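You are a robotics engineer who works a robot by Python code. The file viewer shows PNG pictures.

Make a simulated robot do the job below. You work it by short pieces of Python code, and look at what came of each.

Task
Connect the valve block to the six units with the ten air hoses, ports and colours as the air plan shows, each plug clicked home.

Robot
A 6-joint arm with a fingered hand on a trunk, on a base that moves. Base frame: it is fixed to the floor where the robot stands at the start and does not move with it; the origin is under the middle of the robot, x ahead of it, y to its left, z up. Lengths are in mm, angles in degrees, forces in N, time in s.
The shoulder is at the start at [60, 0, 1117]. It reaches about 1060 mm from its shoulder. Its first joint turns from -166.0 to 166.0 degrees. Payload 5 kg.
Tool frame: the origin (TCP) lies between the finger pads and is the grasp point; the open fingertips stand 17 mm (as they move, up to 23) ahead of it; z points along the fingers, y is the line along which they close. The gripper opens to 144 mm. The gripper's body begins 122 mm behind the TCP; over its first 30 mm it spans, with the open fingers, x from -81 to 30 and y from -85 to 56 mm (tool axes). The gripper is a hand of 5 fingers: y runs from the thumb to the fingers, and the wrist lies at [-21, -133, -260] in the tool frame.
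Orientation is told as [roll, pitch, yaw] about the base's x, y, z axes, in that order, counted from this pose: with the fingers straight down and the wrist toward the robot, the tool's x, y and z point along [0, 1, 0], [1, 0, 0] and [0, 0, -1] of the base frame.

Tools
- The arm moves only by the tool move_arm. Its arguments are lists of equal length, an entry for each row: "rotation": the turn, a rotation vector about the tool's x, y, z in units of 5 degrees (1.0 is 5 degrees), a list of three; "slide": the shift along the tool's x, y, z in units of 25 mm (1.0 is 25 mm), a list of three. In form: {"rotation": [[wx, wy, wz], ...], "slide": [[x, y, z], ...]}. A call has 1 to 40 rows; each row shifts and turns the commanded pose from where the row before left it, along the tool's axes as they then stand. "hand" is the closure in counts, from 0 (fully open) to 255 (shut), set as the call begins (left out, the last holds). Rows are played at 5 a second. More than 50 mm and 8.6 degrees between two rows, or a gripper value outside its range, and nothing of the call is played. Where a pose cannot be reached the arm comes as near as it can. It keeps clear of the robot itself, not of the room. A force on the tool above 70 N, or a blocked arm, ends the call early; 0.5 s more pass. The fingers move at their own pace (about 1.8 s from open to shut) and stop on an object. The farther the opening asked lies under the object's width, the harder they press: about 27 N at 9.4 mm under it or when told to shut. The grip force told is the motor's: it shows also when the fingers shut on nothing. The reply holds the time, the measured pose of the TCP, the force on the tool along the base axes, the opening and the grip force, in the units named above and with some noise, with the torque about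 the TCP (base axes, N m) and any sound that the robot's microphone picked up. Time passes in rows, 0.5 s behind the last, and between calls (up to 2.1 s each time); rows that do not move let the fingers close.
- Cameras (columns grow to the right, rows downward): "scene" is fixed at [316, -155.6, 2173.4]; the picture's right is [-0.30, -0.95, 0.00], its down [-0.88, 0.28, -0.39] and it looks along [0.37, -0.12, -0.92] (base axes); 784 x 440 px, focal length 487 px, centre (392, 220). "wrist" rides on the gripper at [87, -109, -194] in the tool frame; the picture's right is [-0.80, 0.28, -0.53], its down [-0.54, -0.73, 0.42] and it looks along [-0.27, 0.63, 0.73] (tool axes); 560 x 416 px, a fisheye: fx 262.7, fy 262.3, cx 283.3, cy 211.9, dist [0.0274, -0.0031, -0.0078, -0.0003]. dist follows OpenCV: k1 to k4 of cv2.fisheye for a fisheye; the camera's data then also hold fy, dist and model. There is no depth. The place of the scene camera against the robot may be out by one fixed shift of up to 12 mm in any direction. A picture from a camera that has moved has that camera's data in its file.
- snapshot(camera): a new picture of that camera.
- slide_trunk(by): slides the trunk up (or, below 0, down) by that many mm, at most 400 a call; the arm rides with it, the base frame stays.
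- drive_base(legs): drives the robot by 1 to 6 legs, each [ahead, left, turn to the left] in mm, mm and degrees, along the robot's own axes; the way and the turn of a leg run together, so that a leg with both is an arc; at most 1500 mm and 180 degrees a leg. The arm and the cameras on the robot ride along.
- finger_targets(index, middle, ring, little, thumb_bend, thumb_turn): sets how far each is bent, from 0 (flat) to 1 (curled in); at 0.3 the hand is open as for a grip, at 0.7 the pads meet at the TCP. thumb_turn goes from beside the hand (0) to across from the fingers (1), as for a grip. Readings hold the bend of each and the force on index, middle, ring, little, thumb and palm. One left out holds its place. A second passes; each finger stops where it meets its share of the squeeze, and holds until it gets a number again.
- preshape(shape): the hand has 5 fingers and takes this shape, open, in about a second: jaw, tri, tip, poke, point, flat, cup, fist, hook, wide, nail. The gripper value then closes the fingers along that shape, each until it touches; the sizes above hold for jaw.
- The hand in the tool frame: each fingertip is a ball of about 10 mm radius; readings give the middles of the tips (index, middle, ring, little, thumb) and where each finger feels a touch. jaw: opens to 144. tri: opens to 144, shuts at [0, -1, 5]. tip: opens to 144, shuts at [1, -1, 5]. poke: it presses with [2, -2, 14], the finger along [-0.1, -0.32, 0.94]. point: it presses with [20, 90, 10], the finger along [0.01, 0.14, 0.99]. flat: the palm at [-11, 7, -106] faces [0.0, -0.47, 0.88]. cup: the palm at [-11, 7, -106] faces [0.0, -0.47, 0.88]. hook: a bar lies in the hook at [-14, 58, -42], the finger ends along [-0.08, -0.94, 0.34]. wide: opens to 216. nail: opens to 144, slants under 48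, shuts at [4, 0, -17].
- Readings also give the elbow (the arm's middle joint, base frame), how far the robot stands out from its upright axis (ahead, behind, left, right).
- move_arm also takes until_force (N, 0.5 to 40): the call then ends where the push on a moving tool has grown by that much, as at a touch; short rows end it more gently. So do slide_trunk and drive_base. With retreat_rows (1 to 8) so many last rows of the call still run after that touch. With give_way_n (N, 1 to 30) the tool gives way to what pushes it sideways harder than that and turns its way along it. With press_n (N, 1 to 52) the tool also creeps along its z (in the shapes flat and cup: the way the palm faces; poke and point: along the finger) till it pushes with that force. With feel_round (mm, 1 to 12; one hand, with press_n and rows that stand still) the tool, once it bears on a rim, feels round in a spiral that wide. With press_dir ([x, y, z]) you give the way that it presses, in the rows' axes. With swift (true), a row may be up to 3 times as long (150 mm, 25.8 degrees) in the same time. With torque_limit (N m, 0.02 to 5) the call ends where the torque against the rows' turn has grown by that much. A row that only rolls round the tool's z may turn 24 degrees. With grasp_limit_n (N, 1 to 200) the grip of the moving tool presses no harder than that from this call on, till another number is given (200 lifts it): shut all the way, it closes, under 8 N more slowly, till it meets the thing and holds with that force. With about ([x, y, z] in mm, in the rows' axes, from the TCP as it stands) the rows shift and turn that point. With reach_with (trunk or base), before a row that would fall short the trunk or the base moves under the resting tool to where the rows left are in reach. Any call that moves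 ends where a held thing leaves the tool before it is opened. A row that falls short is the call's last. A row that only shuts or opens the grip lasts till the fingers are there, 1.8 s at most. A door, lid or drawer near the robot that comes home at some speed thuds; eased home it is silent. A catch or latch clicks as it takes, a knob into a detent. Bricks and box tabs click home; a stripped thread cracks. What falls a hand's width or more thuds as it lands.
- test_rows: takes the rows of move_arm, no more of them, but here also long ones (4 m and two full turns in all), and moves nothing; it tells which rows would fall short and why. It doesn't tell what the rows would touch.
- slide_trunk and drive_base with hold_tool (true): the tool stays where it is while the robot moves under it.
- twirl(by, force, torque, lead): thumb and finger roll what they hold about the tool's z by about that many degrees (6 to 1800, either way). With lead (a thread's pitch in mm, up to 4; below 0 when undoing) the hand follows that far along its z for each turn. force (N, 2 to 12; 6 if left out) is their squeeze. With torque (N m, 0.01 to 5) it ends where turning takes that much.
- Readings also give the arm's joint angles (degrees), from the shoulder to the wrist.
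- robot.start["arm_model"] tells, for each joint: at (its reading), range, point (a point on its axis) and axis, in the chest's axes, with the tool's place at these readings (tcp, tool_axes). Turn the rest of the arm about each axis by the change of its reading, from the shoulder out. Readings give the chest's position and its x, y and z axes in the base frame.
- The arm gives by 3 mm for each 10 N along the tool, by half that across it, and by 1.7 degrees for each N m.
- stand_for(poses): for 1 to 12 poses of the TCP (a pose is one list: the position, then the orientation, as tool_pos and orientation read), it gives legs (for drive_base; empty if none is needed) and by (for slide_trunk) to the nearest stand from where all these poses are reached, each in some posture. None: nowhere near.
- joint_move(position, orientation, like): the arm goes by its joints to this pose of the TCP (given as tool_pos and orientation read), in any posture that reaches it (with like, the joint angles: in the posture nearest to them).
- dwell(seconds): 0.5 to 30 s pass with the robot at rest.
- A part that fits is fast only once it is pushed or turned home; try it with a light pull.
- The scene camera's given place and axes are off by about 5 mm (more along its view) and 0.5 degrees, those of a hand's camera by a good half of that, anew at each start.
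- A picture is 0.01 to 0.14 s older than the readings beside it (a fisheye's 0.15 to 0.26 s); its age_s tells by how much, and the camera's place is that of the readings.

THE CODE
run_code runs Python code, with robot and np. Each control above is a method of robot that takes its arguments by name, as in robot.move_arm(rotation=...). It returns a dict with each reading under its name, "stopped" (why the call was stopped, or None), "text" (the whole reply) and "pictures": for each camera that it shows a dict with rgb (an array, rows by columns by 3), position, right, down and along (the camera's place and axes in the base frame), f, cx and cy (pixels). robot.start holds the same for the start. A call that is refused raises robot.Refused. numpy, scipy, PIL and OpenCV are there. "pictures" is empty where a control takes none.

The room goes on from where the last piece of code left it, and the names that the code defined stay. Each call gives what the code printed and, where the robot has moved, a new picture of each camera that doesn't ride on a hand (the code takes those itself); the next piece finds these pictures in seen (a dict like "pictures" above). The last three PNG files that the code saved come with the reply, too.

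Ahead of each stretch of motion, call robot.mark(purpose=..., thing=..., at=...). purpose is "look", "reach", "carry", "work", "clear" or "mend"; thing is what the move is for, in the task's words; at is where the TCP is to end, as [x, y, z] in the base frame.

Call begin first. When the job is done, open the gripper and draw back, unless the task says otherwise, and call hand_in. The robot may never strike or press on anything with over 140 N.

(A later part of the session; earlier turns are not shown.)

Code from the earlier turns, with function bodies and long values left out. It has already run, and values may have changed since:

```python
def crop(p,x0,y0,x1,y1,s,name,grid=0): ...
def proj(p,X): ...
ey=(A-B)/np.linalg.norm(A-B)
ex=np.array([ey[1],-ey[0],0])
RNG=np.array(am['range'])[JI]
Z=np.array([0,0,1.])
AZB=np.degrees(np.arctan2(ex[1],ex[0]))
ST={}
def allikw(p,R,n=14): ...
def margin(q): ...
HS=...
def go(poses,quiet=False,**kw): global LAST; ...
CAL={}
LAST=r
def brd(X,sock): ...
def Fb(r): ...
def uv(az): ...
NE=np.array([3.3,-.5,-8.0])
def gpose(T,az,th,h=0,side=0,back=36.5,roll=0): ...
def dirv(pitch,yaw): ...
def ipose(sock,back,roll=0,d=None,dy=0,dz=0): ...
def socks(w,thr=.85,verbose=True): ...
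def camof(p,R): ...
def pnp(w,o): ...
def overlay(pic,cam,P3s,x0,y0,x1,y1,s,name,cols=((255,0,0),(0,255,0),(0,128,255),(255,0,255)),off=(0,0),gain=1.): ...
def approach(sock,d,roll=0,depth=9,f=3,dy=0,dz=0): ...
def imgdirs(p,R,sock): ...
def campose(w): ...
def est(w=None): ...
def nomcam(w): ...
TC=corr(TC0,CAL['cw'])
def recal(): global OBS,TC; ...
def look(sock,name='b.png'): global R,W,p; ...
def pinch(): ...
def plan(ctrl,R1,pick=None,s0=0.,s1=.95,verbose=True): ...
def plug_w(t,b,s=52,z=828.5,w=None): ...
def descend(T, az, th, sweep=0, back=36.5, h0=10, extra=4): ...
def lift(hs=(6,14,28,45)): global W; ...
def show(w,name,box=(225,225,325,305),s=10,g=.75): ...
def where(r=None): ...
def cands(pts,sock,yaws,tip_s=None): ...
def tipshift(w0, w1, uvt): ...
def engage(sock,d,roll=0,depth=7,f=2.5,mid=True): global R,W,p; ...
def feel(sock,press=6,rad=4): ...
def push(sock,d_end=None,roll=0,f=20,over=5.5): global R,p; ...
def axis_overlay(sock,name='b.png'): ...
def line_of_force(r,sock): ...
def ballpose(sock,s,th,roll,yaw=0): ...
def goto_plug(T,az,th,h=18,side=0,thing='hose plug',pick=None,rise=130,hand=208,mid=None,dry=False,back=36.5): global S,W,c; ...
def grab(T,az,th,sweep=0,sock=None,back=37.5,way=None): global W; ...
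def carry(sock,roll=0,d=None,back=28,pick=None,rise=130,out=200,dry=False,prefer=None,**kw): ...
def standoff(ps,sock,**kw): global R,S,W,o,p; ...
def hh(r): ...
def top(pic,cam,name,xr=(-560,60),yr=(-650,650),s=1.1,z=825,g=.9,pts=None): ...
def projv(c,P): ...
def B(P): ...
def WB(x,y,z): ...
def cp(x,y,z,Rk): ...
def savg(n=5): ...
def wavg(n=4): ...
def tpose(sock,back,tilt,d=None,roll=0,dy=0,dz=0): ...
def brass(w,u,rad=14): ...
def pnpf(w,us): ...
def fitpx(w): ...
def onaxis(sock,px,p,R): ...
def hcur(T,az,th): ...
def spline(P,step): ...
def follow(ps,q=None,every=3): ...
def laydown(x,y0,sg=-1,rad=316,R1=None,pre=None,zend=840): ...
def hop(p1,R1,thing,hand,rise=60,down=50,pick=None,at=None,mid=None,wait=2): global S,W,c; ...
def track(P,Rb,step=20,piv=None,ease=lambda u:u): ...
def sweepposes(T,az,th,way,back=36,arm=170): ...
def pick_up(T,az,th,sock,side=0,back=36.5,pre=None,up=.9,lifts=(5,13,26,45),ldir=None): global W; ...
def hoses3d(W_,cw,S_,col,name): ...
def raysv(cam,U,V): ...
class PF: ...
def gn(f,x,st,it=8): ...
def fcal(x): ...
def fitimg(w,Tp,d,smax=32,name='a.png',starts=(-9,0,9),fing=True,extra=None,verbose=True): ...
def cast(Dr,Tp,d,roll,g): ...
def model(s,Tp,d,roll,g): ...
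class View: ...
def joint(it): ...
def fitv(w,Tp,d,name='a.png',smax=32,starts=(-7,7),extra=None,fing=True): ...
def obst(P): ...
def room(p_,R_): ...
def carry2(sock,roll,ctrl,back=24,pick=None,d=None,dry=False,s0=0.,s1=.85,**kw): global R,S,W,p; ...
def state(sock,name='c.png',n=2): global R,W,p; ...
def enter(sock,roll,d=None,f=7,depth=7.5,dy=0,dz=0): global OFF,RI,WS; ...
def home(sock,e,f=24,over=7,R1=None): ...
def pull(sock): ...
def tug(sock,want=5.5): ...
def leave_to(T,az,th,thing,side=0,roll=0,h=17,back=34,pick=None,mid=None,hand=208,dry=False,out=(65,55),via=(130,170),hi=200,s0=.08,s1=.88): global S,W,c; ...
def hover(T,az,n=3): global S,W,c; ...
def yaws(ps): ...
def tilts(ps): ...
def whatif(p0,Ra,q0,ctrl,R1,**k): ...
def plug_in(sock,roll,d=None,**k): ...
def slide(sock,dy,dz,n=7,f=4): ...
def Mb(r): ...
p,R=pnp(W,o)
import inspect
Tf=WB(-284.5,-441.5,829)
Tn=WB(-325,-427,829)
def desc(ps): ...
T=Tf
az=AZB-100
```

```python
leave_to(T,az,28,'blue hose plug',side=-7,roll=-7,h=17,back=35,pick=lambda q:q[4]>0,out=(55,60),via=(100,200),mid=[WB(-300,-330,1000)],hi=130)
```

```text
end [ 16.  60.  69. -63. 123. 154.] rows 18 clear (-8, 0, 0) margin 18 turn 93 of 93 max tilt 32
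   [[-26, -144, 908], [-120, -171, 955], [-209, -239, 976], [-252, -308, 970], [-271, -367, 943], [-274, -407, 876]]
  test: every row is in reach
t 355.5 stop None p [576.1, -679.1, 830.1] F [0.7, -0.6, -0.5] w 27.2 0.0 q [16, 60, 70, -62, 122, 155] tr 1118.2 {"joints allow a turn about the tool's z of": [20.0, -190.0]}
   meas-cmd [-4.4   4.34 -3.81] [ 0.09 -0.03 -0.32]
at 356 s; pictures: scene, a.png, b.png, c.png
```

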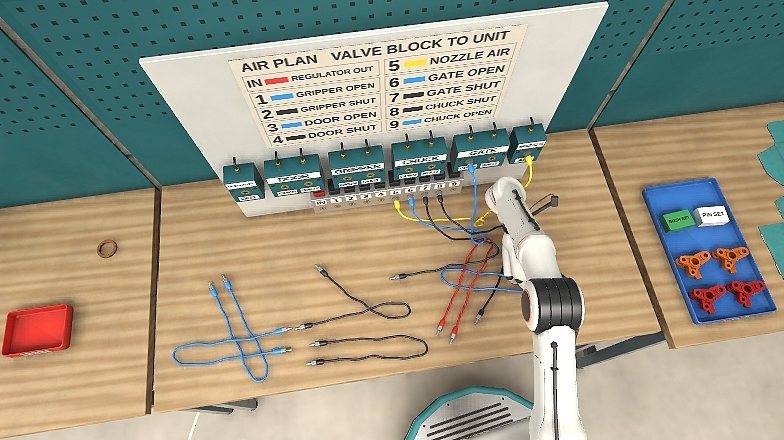

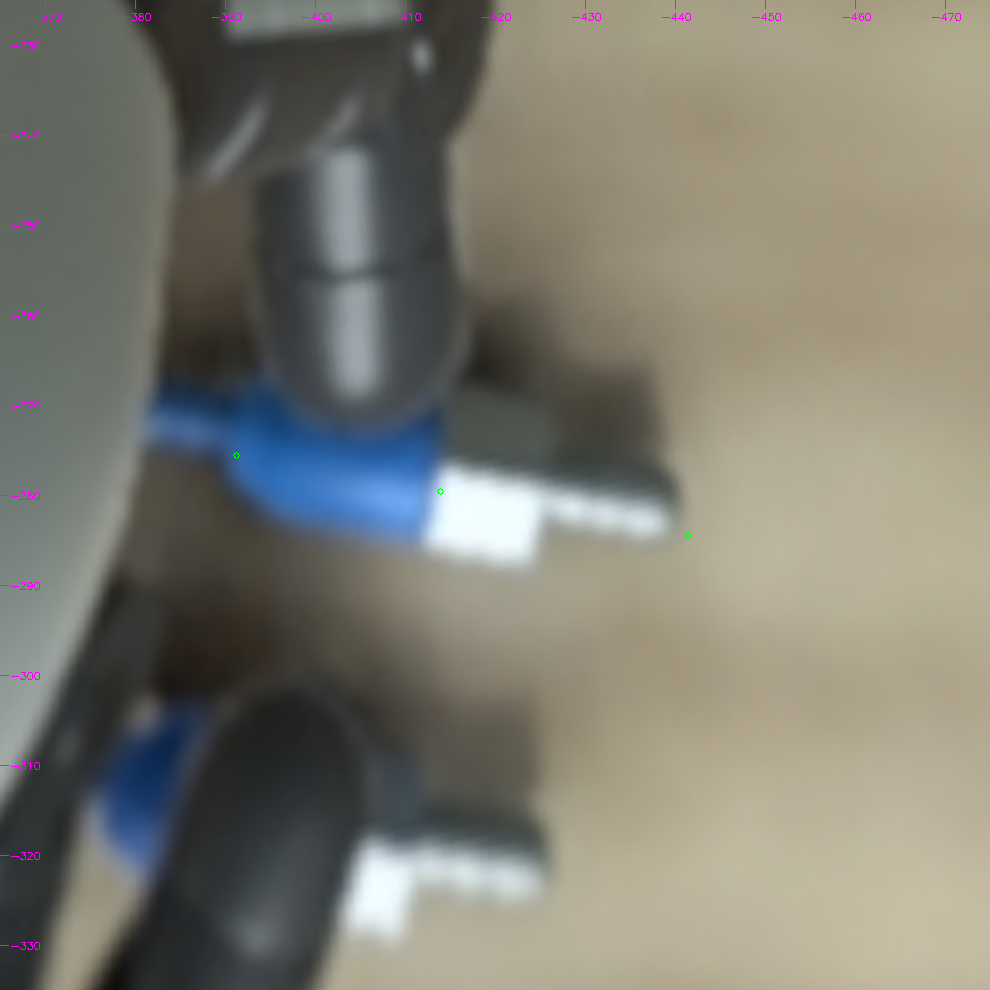

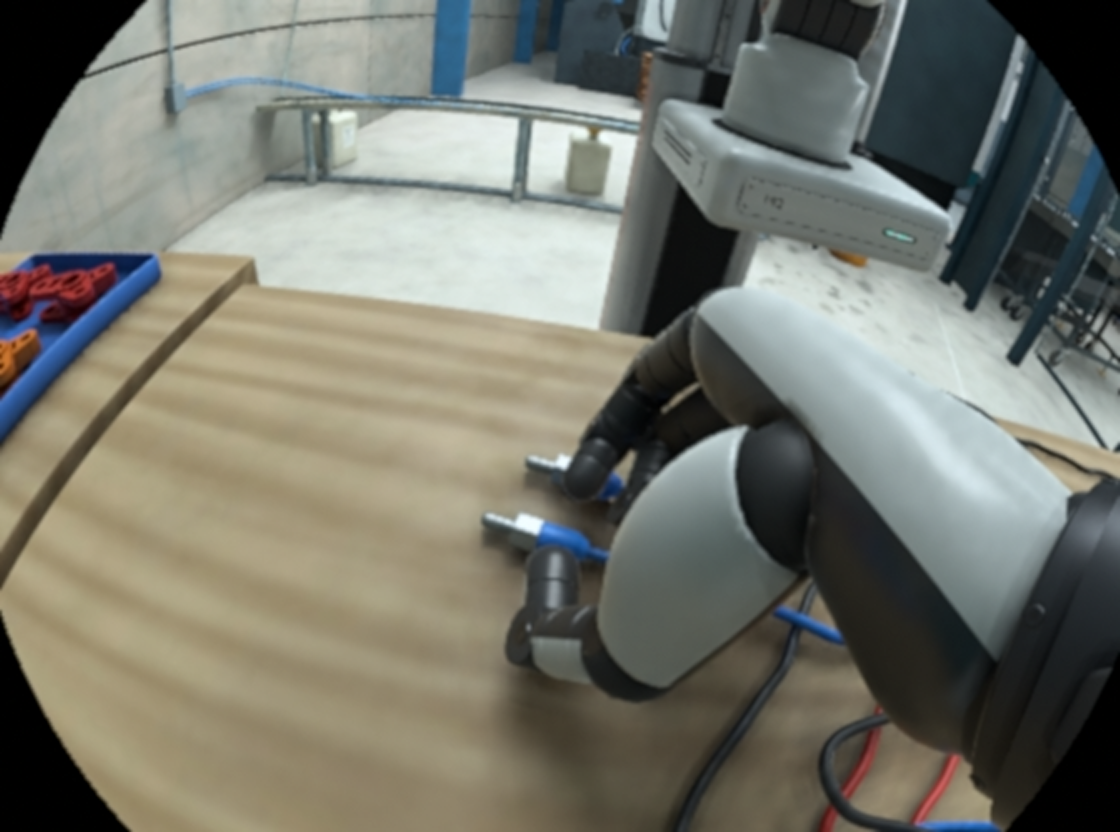

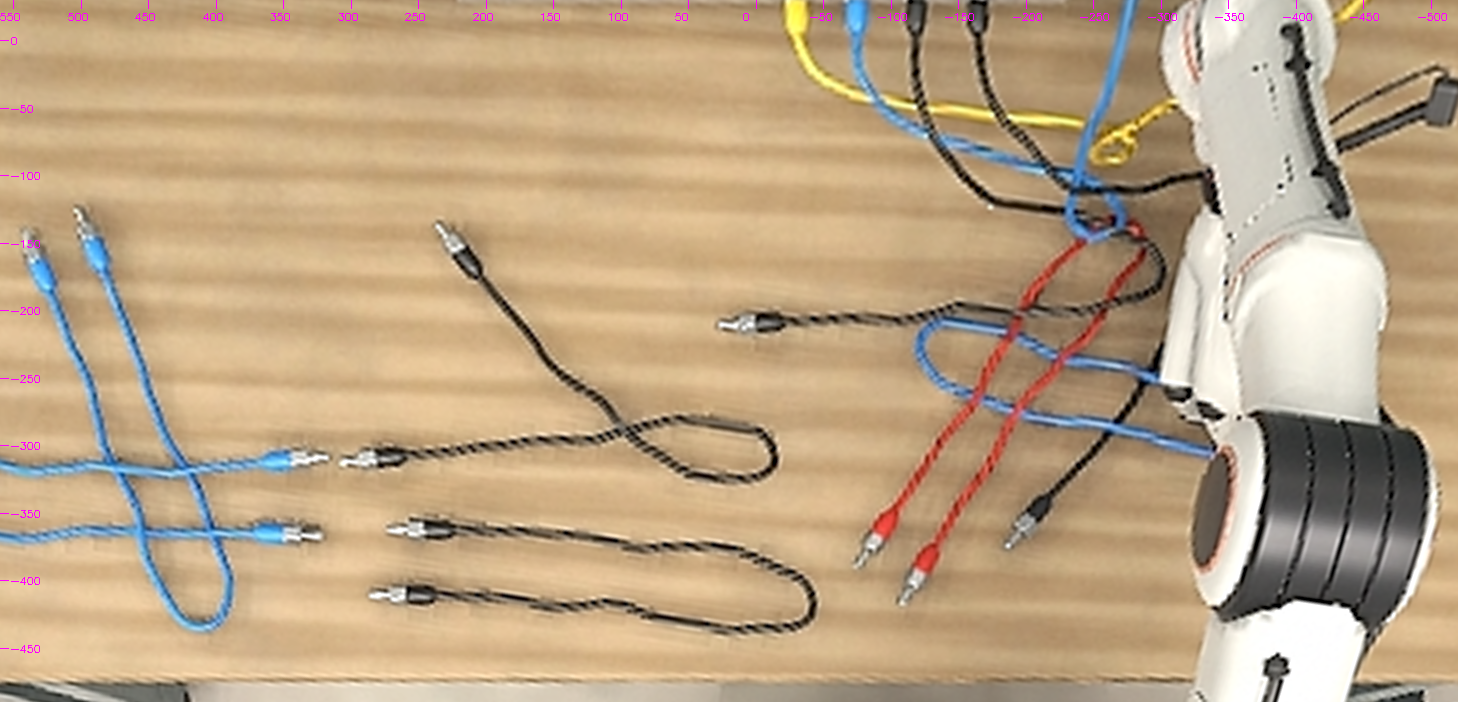

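```python
T=WB(-281.5,-440.5,829); az=AZB-100
print(hcur(T,az,28))
ps=sweepposes(T,az,28,[(10.5,-7,-7),(9,-11,-7),(7.5,-17,-6),(6,-23,-4),(4.5,-29,-2),(3.5,-34,0)],back=35,arm=220)
r=go(ps,until_force=3.5); hover(T-uv(az-90)*27,az+7)
```

```text
13.756154867416626
t 357.4 stop None p [611.1, -692.6, 820.9] F [0.5, 0.5, -0.5] w 27.2 0.0 q [14, 58, 72, -59, 109, 160] tr 1118.2 {"joints allow a turn about the tool's z of": [10.0, -200.0]}
   meas-cmd [ 0.5  -1.61  0.49] [ 0.16 -0.24 -0.3 ]
at 357 s; pictures: scene, a.png, b.png, c.png
```

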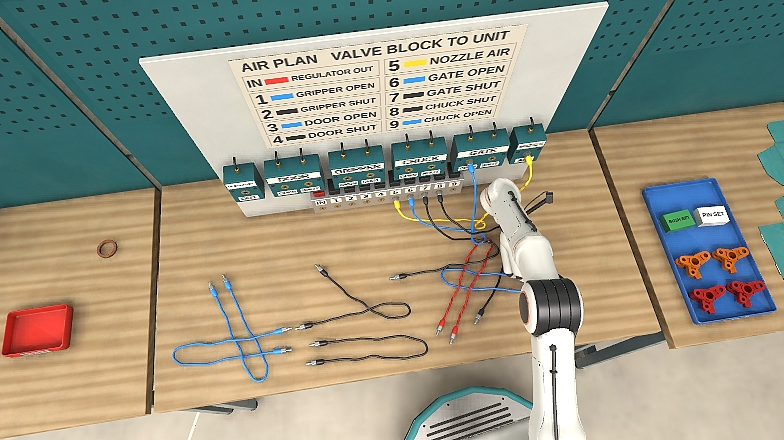

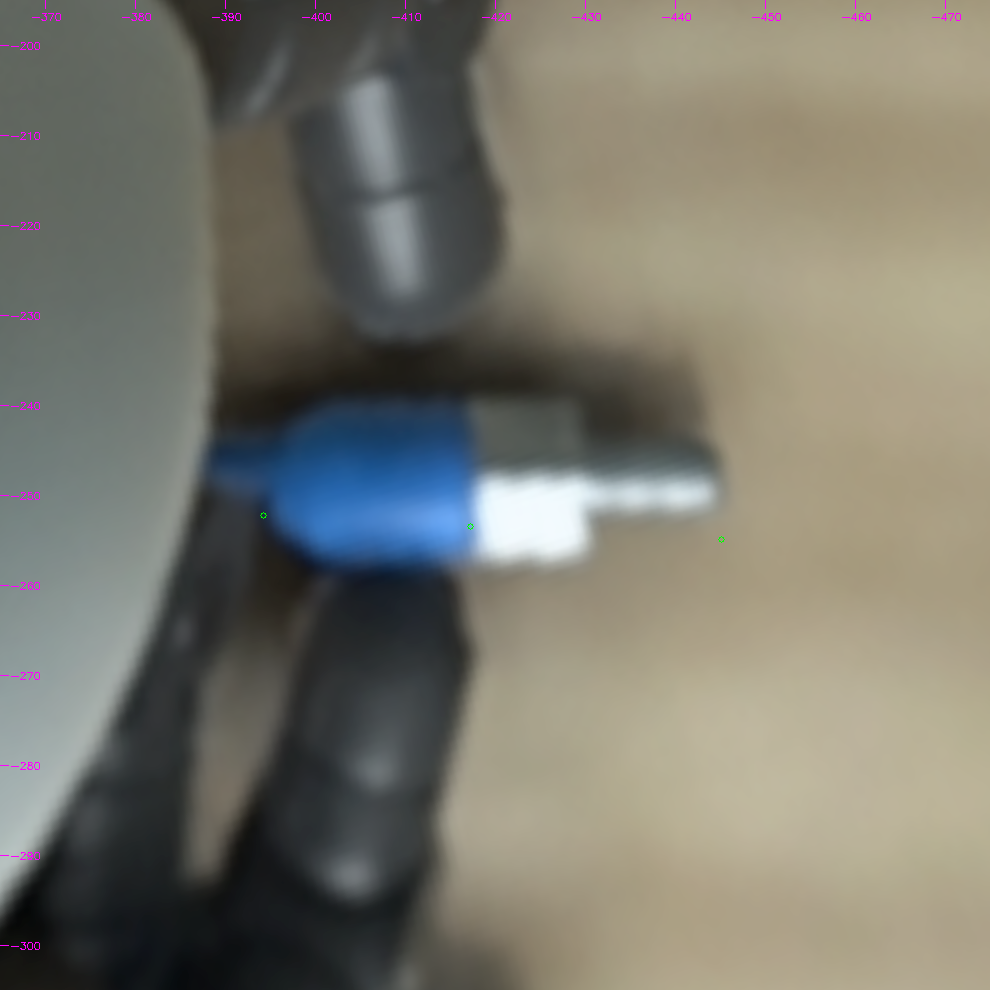

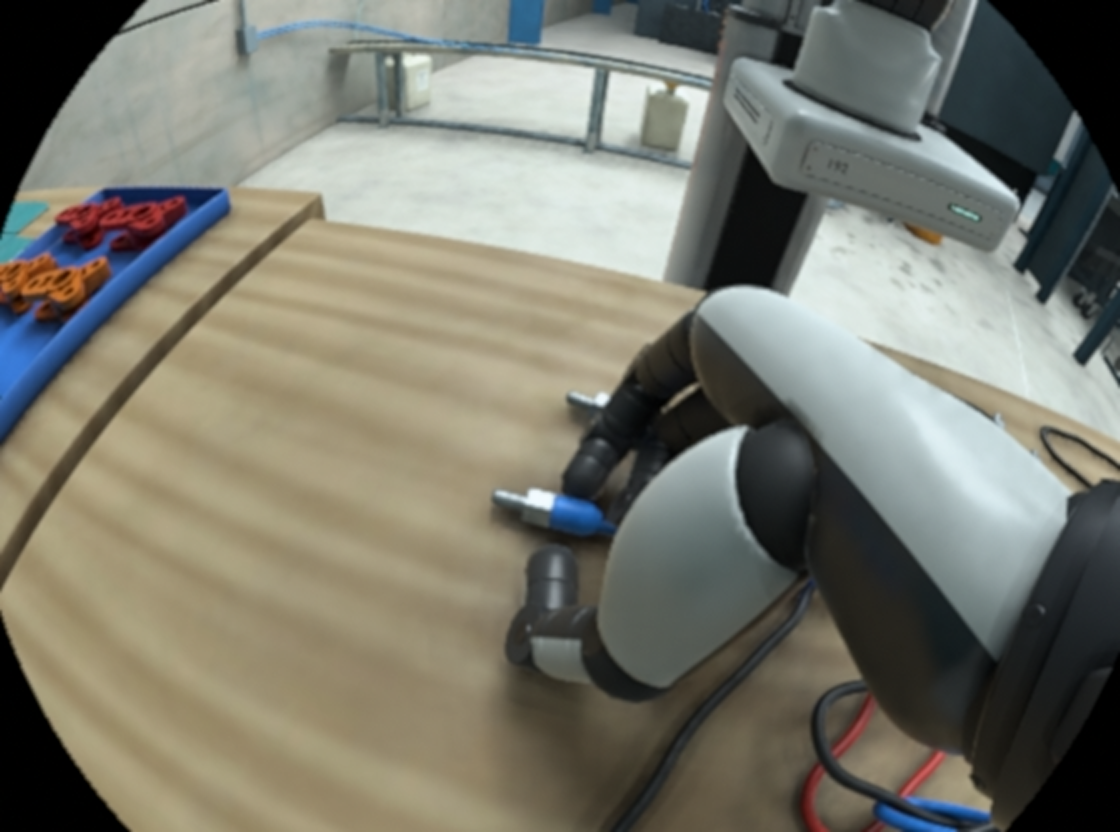

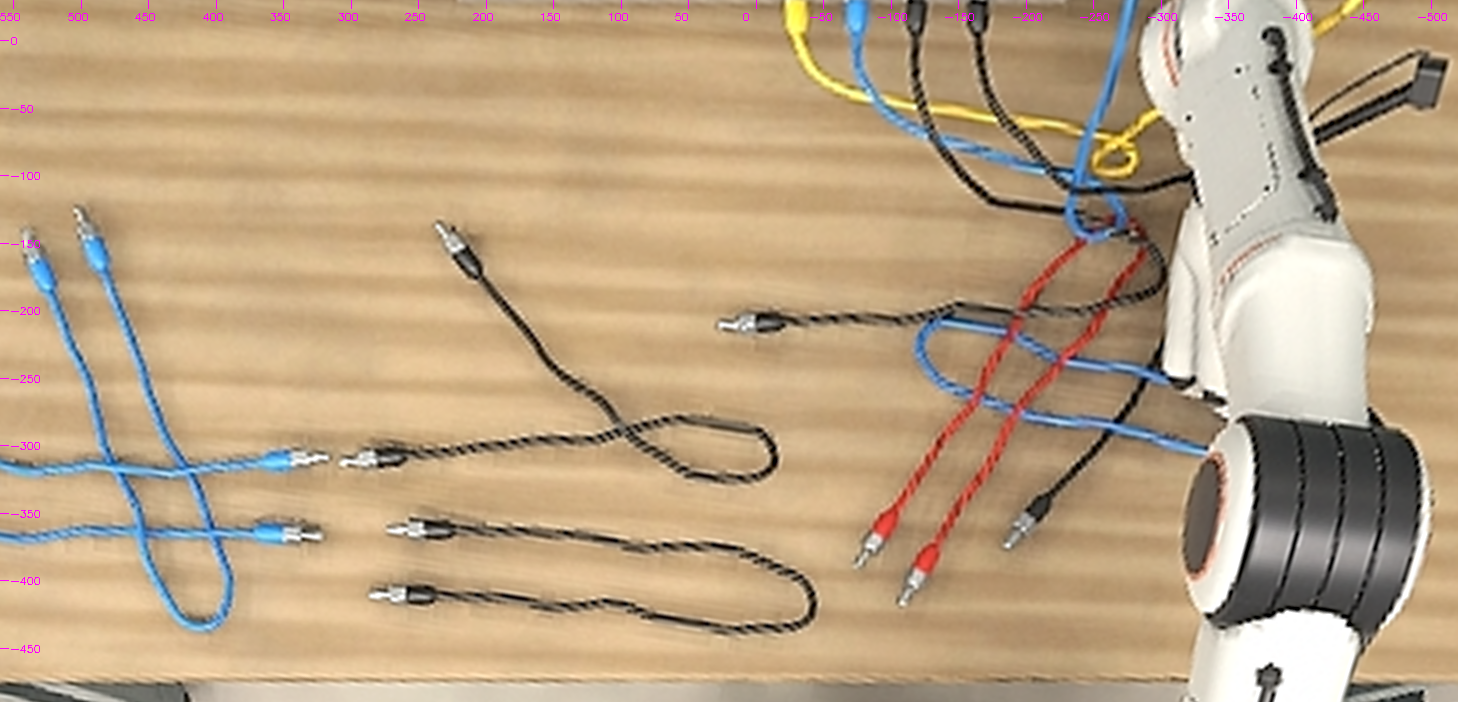

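```python
exec(inspect.getsource(pick_up).replace("r['gripper_force']<15","r['gripper_force']<9"))
T=WB(-248,-444.7,829); az=AZB-91
print(brd(ST['p'],'L9'), hcur(T,az,28))
print(pick_up(T,az,28,'L9',side=0,back=35))
```

```text
[-241.39 -223.62  -93.96] 3.8989892747615613
touch h -1.5 [1.1, -0.1, 0.4] None True
t 361.2 stop None p [603.2, -688.5, 816.5] F [1.3, -0.8, 0.2] w 8.7 11.9 q [14, 56, 76, -58, 106, 162] tr 1118.2 {'mean force': [0.11, 0.21, 1.4], 'touch': [[5.6, 5.9, -12.3], None, None, None, [5.1, -9.0, -11.2]], "joints allow a turn about the tool's z of": [10.0, -190.0]}
   meas-cmd [-1.1  0.8  0.8] [ 0.1  -0.02 -0.  ]
[[4.7, 12.8, -17.1], [4.2, -17.6, -17.2]] [10.8, 0.0, 0.0, 0.0, 9.5, 0.0]
t 362.5 stop None p [603.9, -689.9, 860.9] F [-1.3, -0.8, -0.9] w 8.3 12.0 q [14, 52, 77, -60, 110, 158] tr 1118.1 {'touch': [[5.0, 6.1, -10.4], None, None, None, [6.4, -8.9, -11.0]], "joints allow a turn about the tool's z of": [20.0, -200.0]}
   meas-cmd [-0.24 -0.67 -1.28] [-0.03  0.06  0.02]
[[6.2, 12.6, -16.9], [3.8, -16.0, -17.8]] [9.7, 0.0, 0.0, 0.0, 9.4, 0.0]
True
at 362 s; pictures: scene, a.png, b.png, c.png
```

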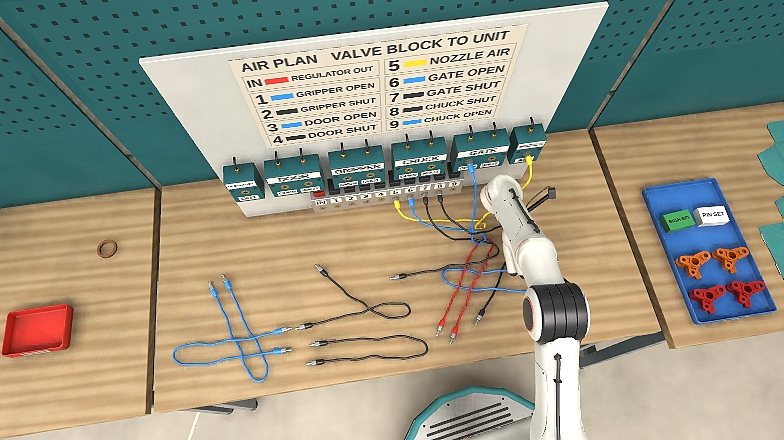

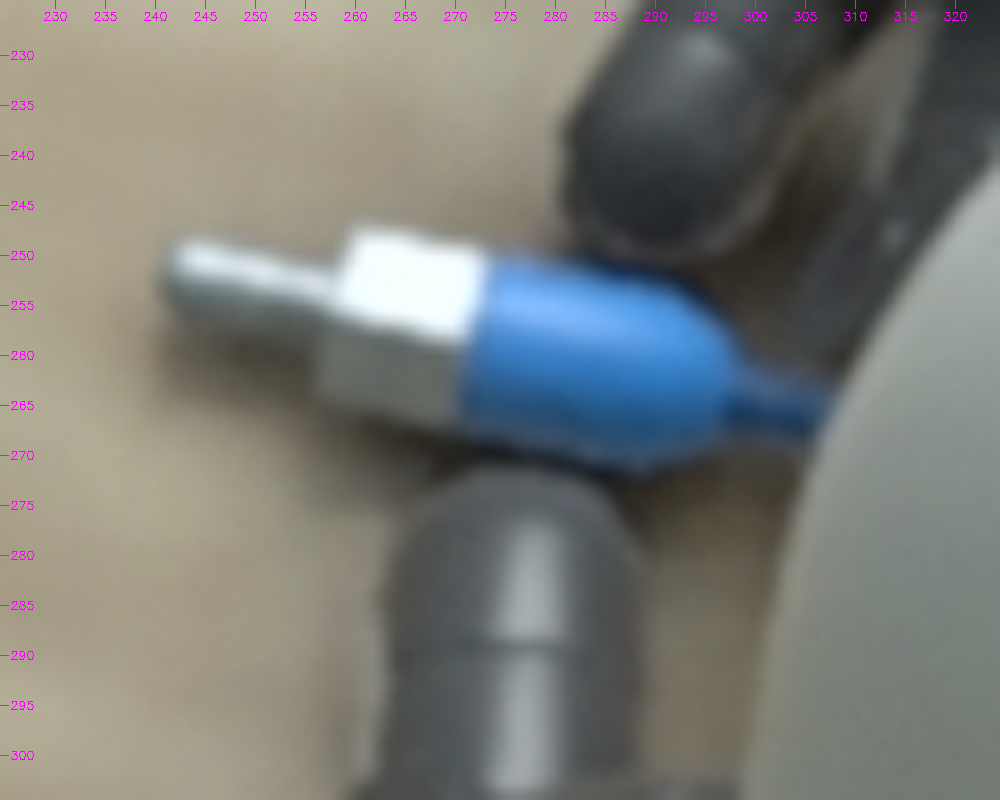

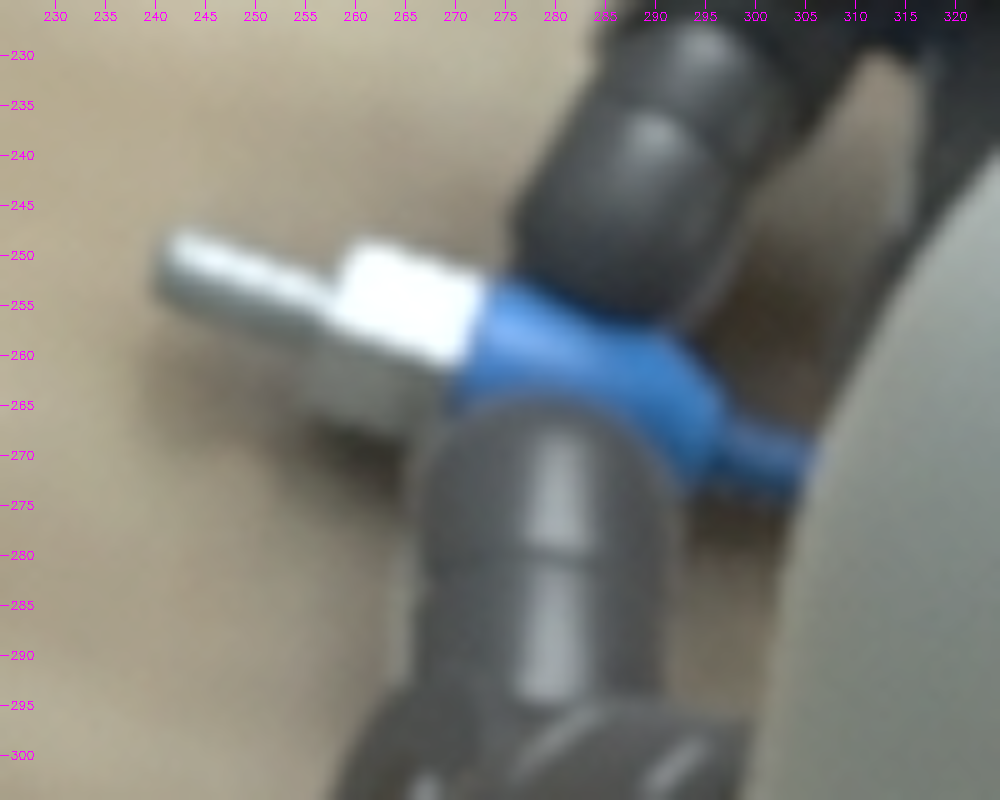

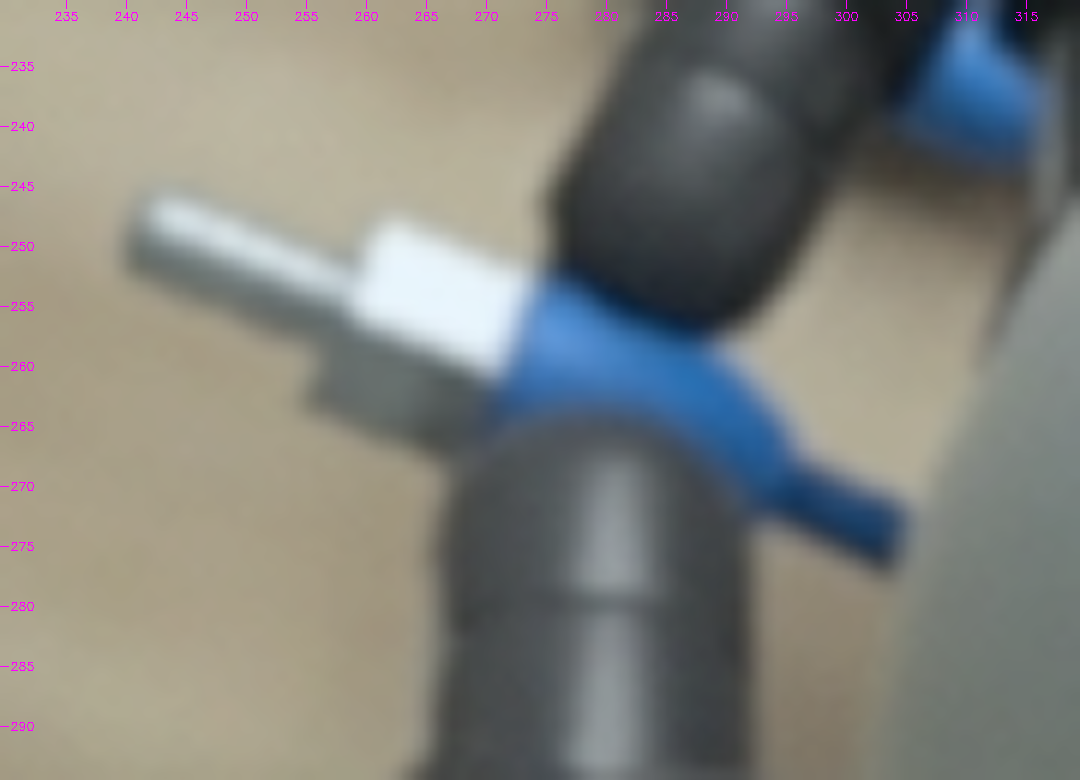

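```python
W=wavg(3)
TIP,DIR=fitv(W,np.array([36,2,2.]),dirv(24,6)); print(TIP,DIR)
for ro in (20,26,32):
    p1,R1=ipose('L9',-22,ro); print(ro,room(p1,R1),B(p1+R1@HS[0,:3]).round())
carry2('L9',26,lambda p0,p1:[p0+Z*50,WB(-260,-300,940),p1-ex*120+Z*20,p1-ex*50],pick=lambda q:q[4]>0,dry=True)
```

```text
rms 4.61 tip [37.8 -2.   2.3] pitch 20.8 yaw -0.2 pinch at 37.6
  rms 4.62 tip [38.1 -2.5  1.4] pitch 20.4 yaw -0.3 pinch at 37.6
  rms 4.62 tip [38.1 -2.4  1.5] pitch 20.5 yaw -0.3 pinch at 37.6
[37.98 -2.3   1.79] [ 0.94 -0.    0.35]
20 [-7. 77. 36.  9. 20. 61. 30. 85. 71. 30. 17. 25. 14.] [  -0. -159. 1137.]
26 [-5. 78. 29.  6. 23. 63. 33. 86. 72. 31. 16. 26. 14.] [  -0. -182. 1140.]
32 [-5. 78. 25.  7. 24. 65. 36. 86. 72. 31. 16. 26. 14.] [  -0. -206. 1139.]
  end [  4.  35.  92. -33.  46. 108.] rows 16 clear (32, 198, 0) margin 14 turn 94 of 95 max tilt 33
  home [  5.  41.  80. -33.  51. 104.] True [[-248, -409, 871], [-248, -386, 896], [-241, -350, 910], [-229, -312, 918], [-209, -274, 921], [-181, -236, 919], [-137, -203, 913], [-75, -187, 904]]
NOT MOVED
at 362 s; pictures: a.png
```

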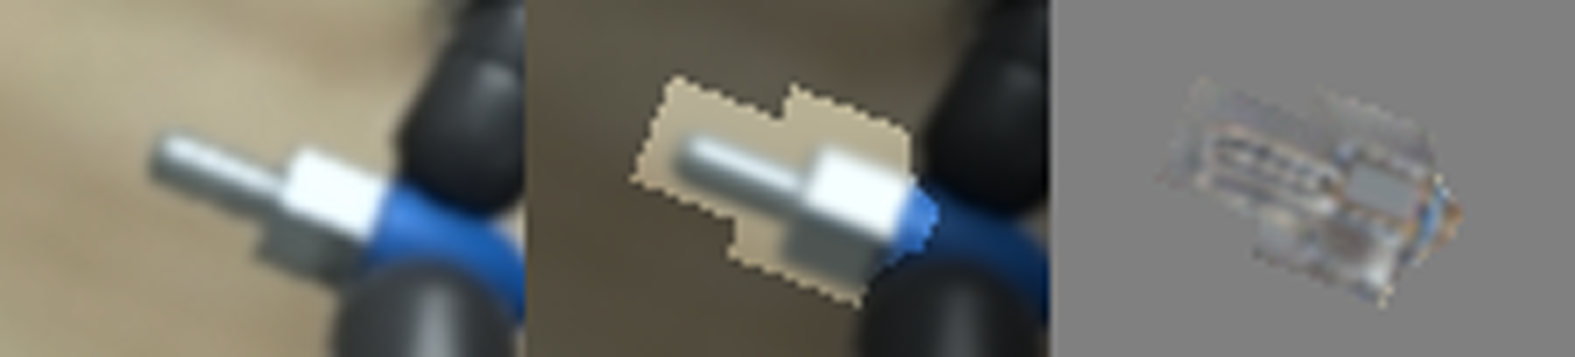

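```python
carry2('L9',26,lambda p0,p1:[p0+Z*50,WB(-260,-300,945),p1-ex*120+Z*25,p1-ex*50],pick=lambda q:q[4]>0,hand=255)
TIP,DIR=fitv(W,TIP,DIR); print(TIP,DIR,brd(p+R@TIP,'L9'))
```

```text
end [  4.  35.  92. -33.  46. 108.] rows 16 clear (32, 198, 0) margin 14 turn 94 of 95 max tilt 33
  home [  5.  41.  80. -33.  51. 104.] True [[-248, -409, 871], [-248, -386, 896], [-241, -350, 912], [-229, -312, 921], [-209, -274, 924], [-181, -236, 922], [-137, -203, 915], [-75, -187, 904]]
  test: every row is in reach
t 366.3 stop None p [824.3, -494.2, 901.4] F [-1.8, -0.5, 0.1] w 3.5 12.7 q [4, 35, 92, -34, 46, 108] tr 1118.2 {'touch': [[1.4, 5.6, -10.5], None, None, None, [2.5, -8.9, -10.0]], "joints allow a turn about the tool's z of": [150.0, -30.0]}
   meas-cmd [-0.02  1.31 -1.7 ] [-0.06 -0.42  0.2 ]
[[5.0, 11.7, -14.6], [3.2, -15.8, -16.8]] [19.4, 0.0, 0.0, 0.0, 18.8, 0.1]
pnp 2 [ 0.21  0.   -0.55  0.27  0.35 -0.09] rms 0.06
  rms 6.15 tip [37.7 -0.9  2. ] pitch 14.5 yaw 2.0 pinch at 37.0
  rms 6.16 tip [35.4  1.6  6.6] pitch 21.5 yaw 5.0 pinch at 37.5
  rms 6.17 tip [37.6 -0.7  2.4] pitch 15.0 yaw 2.3 pinch at 37.0
[36.99 -0.06  3.56] [0.96 0.05 0.29] [-23.48   0.38  -4.  ]
at 366 s; pictures: scene, b.png, c.png, a.png
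```

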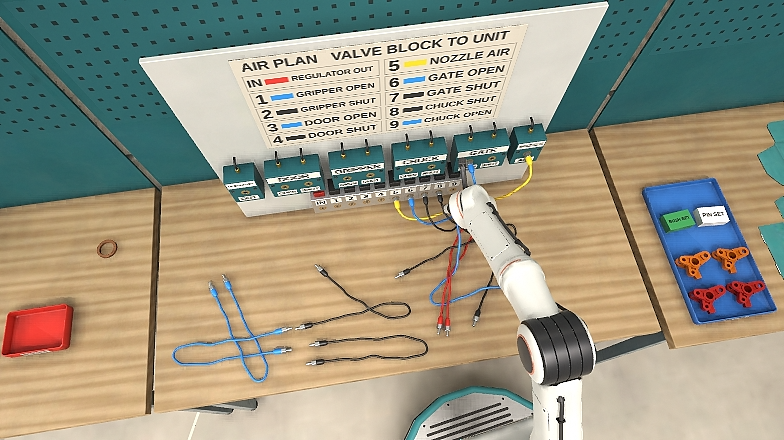

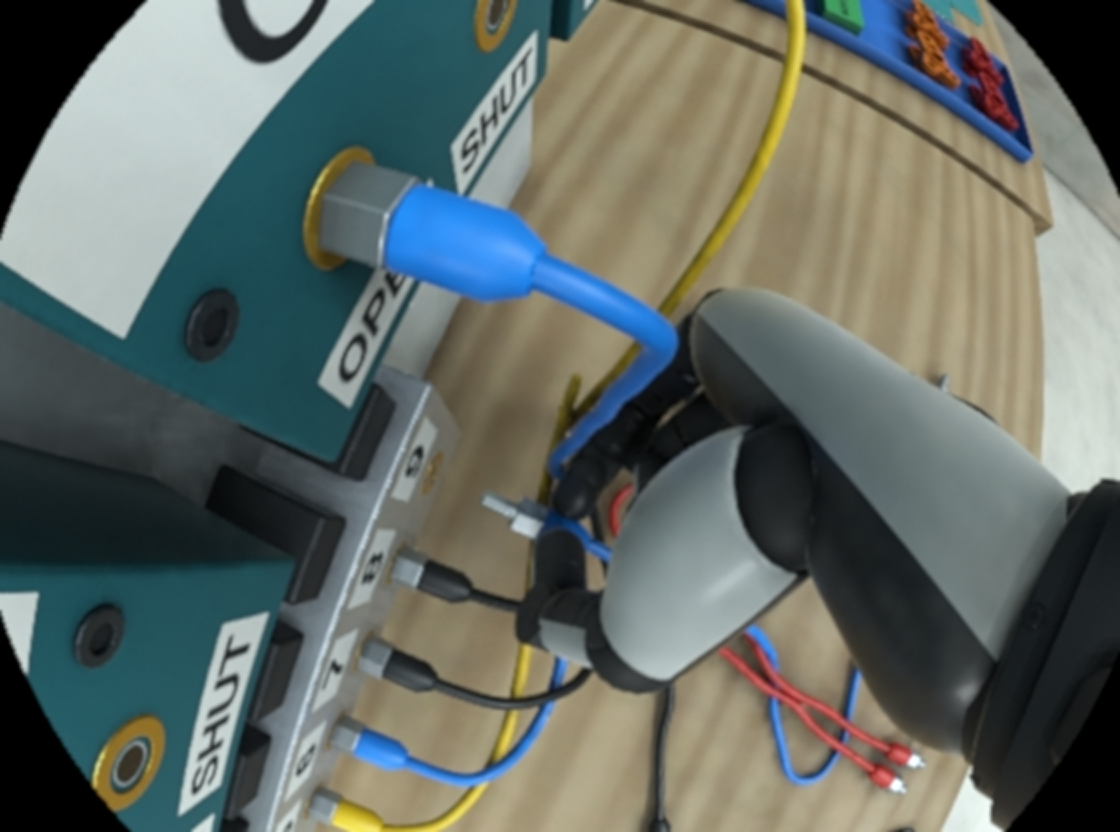

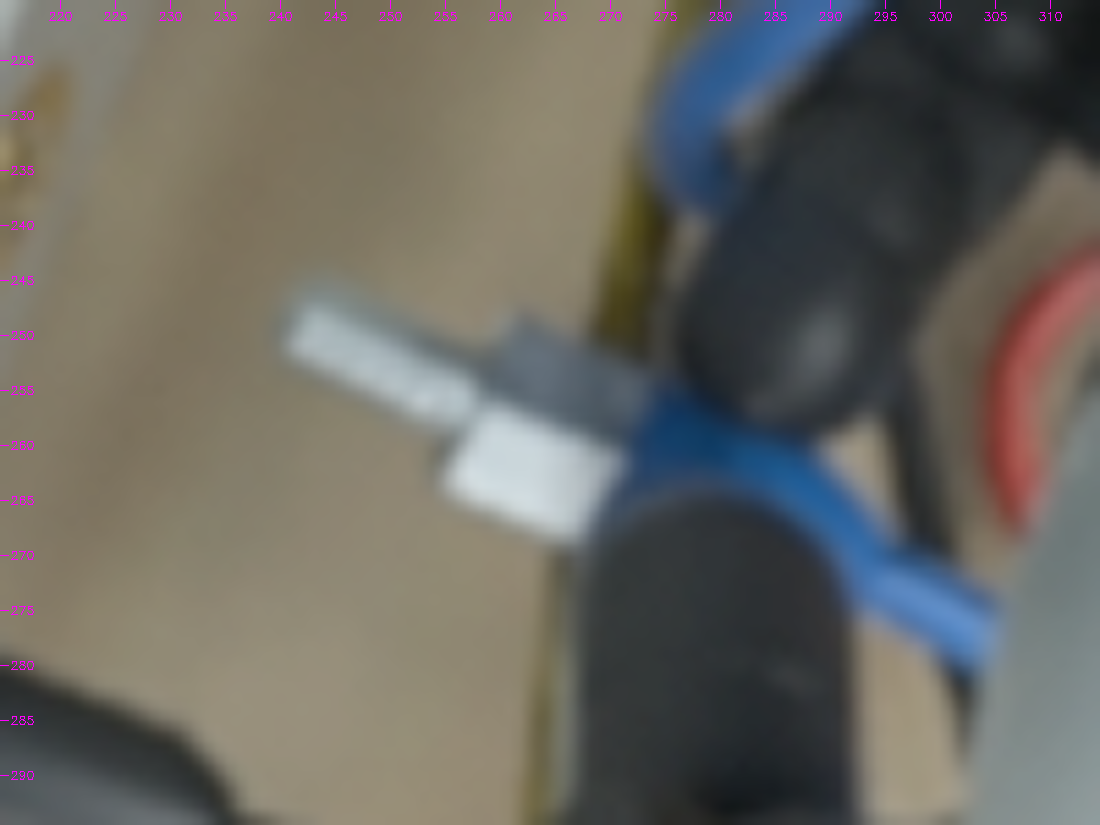

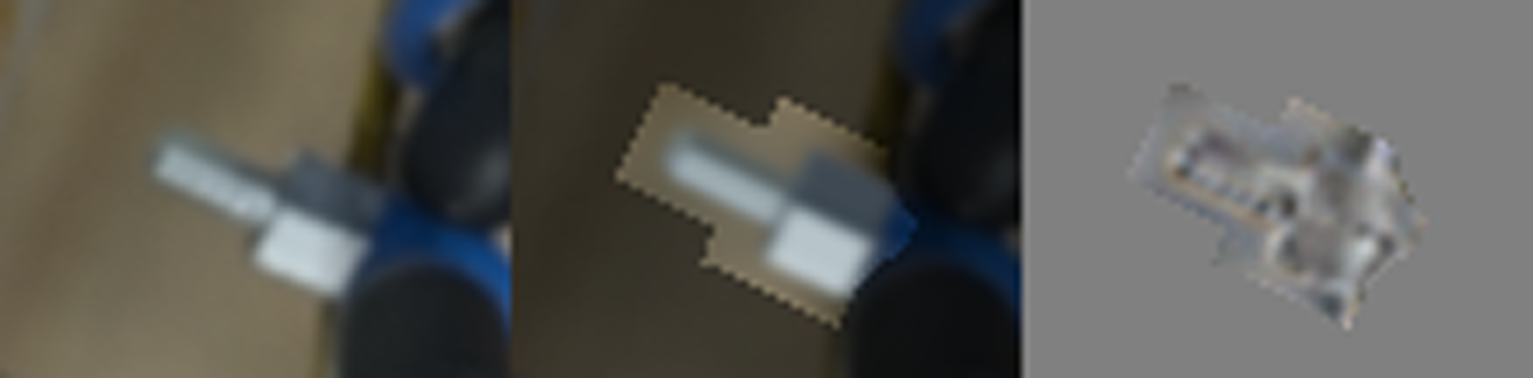

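```python
W=wavg(6); T2,D2=fitv(W,np.array([37.6,-.8,2.2]),dirv(15,2),starts=(-5,4,8)); print(T2,D2,LAST['grip_width'],LAST['gripper_force'],LAST['finger forces'],LAST['touch'])
TIP=np.array([37.5,-.7,2.4]); DIR=dirv(15.5,2.2)
for th in (16,18,20):
  for ro in (20,26):
    p1,R1=ipose('L9',-24,ro,dirv(th,2)); print(th,ro,room(p1,R1),B(p1+R1@HS[0,:3]).round())
```

```text
rms 6.27 tip [37.4 -0.3  2.9] pitch 14.8 yaw 2.6 pinch at 37.0
  rms 6.30 tip [35.6  1.3  6.1] pitch 21.2 yaw 4.8 pinch at 37.4
  rms 6.31 tip [35.5  1.3  6. ] pitch 21.7 yaw 5.3 pinch at 37.4
  rms 6.32 tip [37.7 -0.6  2.7] pitch 13.6 yaw 1.5 pinch at 36.9
[36.68  0.36  4.27] [0.95 0.06 0.3 ] 3.5 12.7 [19.4, 0.0, 0.0, 0.0, 18.8, 0.1] [[1.4, 5.6, -10.5], None, None, None, [2.5, -8.9, -10.0]]
16 20 [-4. 66. 27. -4. 11. 49. 27. 79. 68. 26.  9. 23. 11.] [  14. -158. 1140.]
16 26 [-2. 67. 20. -6. 12. 51. 30. 80. 68. 27.  8. 24. 11.] [  14. -182. 1142.]
18 20 [-5. 72. 30.  2. 15. 54. 28. 80. 69. 27. 12. 23. 12.] [   7. -158. 1139.]
18 26 [-3. 73. 23. -1. 16. 56. 31. 82. 69. 27. 11. 24. 12.] [   7. -182. 1141.]
20 20 [-5. 77. 34.  7. 18. 59. 28. 82. 69. 27. 15. 23. 13.] [  -0. -159. 1139.]
20 26 [-3. 78. 27.  5. 20. 61. 31. 83. 69. 28. 15. 24. 13.] [  -0. -182. 1141.]
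at 366 s; pictures: a.png
```

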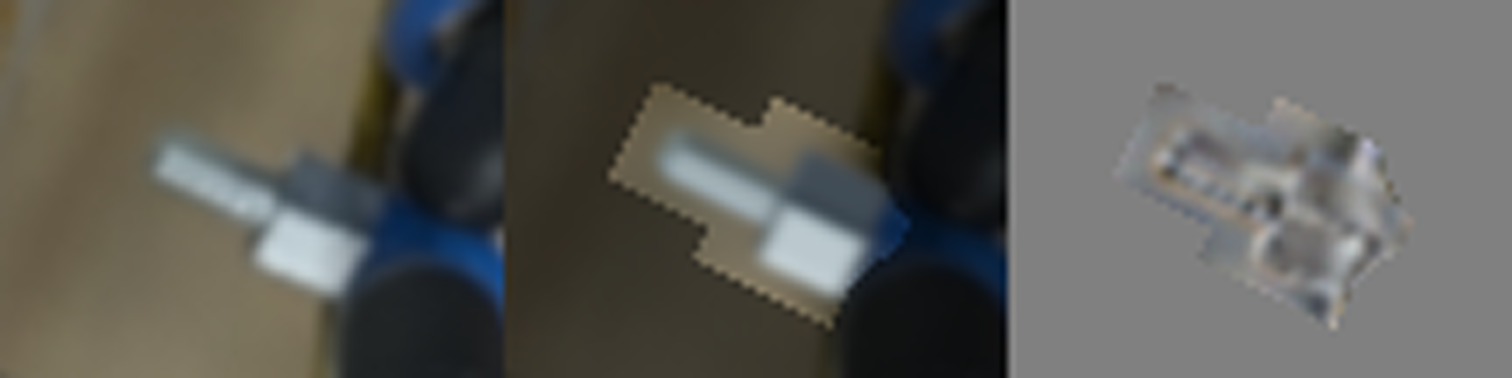

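```python
TIP=np.array([37.3,-.4,2.9]); DIR=dirv(18.5,2.5)
e=enter('L9',24)
def mouth(sock): return (Mb(LAST)+np.cross(brd(p,sock),Fb(LAST))).round()
print(mouth('L9'),LAST['finger forces'],LAST.get('touch')); crop(W,0,0,560,416,2,'b.png')
```

```text
stopped in row 9: 
tip [ 0.89 -0.11  0.29] F [-1.4 -0.6 -1.3] grip 2.6 26.9 [[5.0, 11.7, -14.6], [0.0, -16.6, -17.1]] heard None shift [0.9 0.9]
[ -4. -63.  -6.] [29.5, 0.0, 0.0, 0.1, 29.7, 0.1] [[1.2, 4.0, -9.1], None, None, None, [-1.0, -7.8, -9.1]]
at 369 s; pictures: scene, c.png, b.png
```

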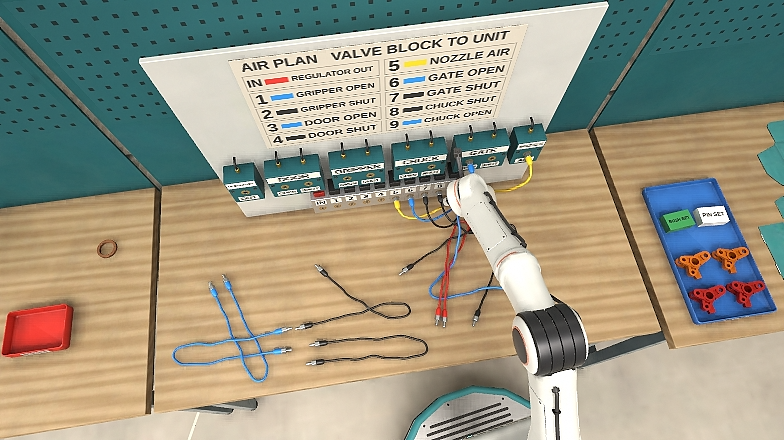

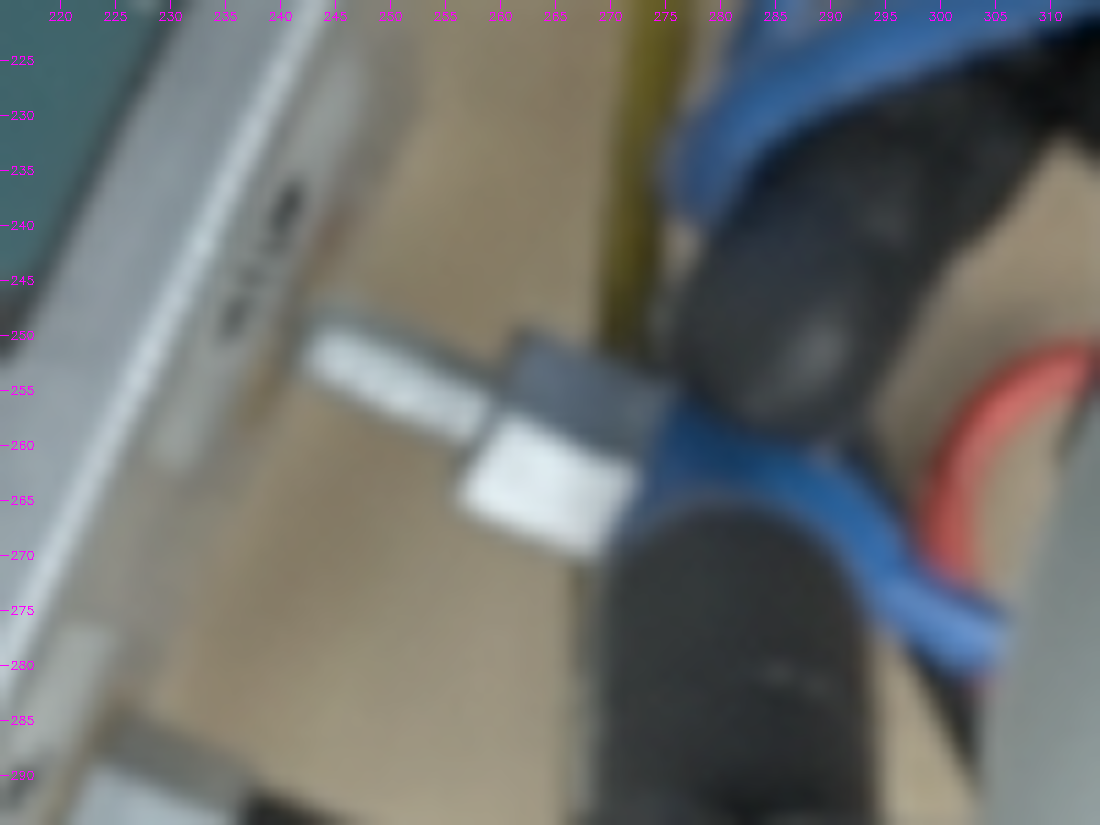

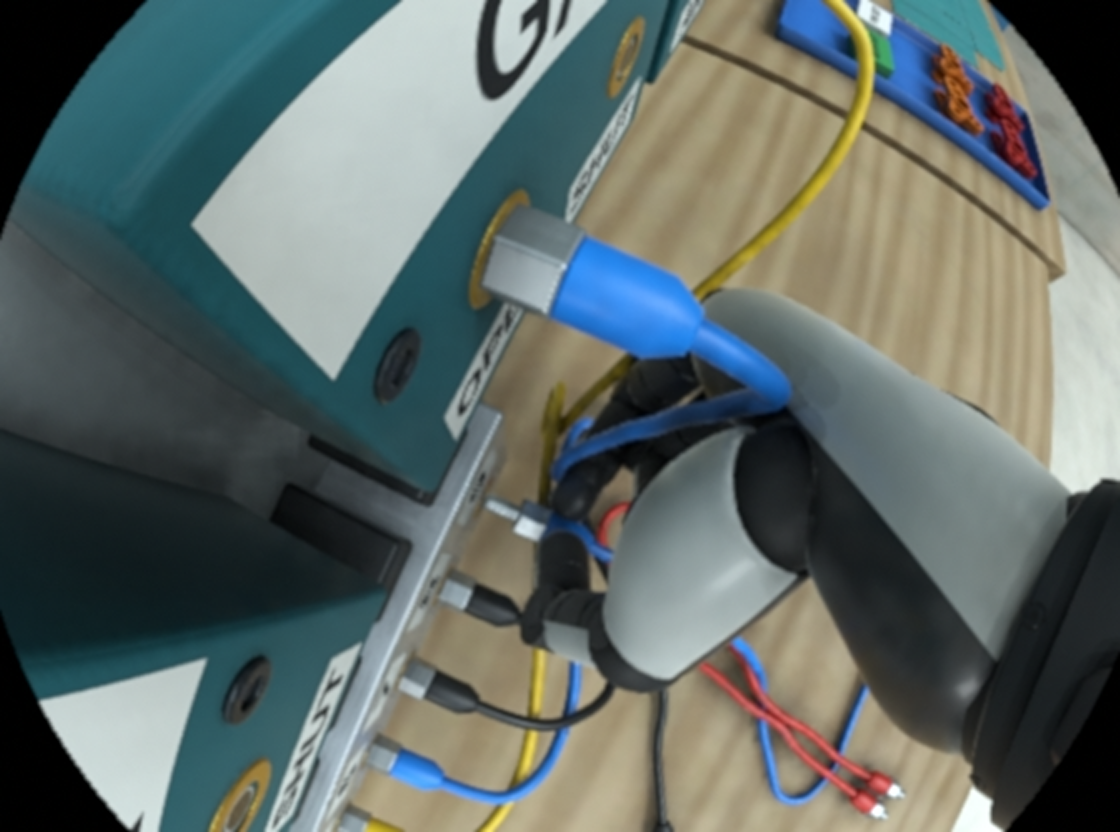

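```python
print(LAST['stopped'])
W=wavg(6); T2,D2=fitv(W,TIP-np.array([1,0,0]),dirv(16,2),starts=(-5,4,8)); print(T2,D2)
o=socks(W,.74); p2,R2=pnp(W,o); print(brd(p2+R2@T2,'L9'), brd(p+R@T2,'L9'), (R2@D2)@np.array([ex,ey,Z]).T)
c=camof(p2,R2); print(proj(c,CAL['P']['L9']),proj(TC,T2)); d=p2+R2@T2-c['position']; d/=np.linalg.norm(d); print('ray',d@np.array([ex,ey,Z]).T)
show(W,'c.png',(225,232,265,270),26,g=.9)
```

```text
stopped in row 9: the force on the tool changed by as much as was asked; the commanded pose now lies on the row's line, as far along as the tool got
  rms 7.09 tip [37.2 -2.8 -0.2] pitch 10.0 yaw -0.9 pinch at 36.9
  rms 7.09 tip [37.2 -2.7  0. ] pitch 9.5 yaw -1.4 pinch at 36.8
  rms 7.11 tip [37.3 -2.9 -0.3] pitch 10.3 yaw -1.0 pinch at 37.0
  rms 7.12 tip [37.  -2.6  0.3] pitch 11.2 yaw -0.3 pinch at 37.0
[37.19 -2.77 -0.07] [ 0.98 -0.02  0.18]
  CS [-1.2  0.2] 0.72;  GaS [-1.2  0.6] 0.86;  L9 [-1.   1.8] 0.58;
pnp 1 [-0.35 -0.25  0.33  0.01 -0.03 -0.02] rms 0.01
[-0.79  0.54  4.66] [-0.27  0.89  3.76] [ 0.99 -0.01  0.16]
[241.33 247.95] [241.58 248.33]
ray [ 0.1  -0.07 -0.99]
at 369 s; pictures: a.png, c.png
```

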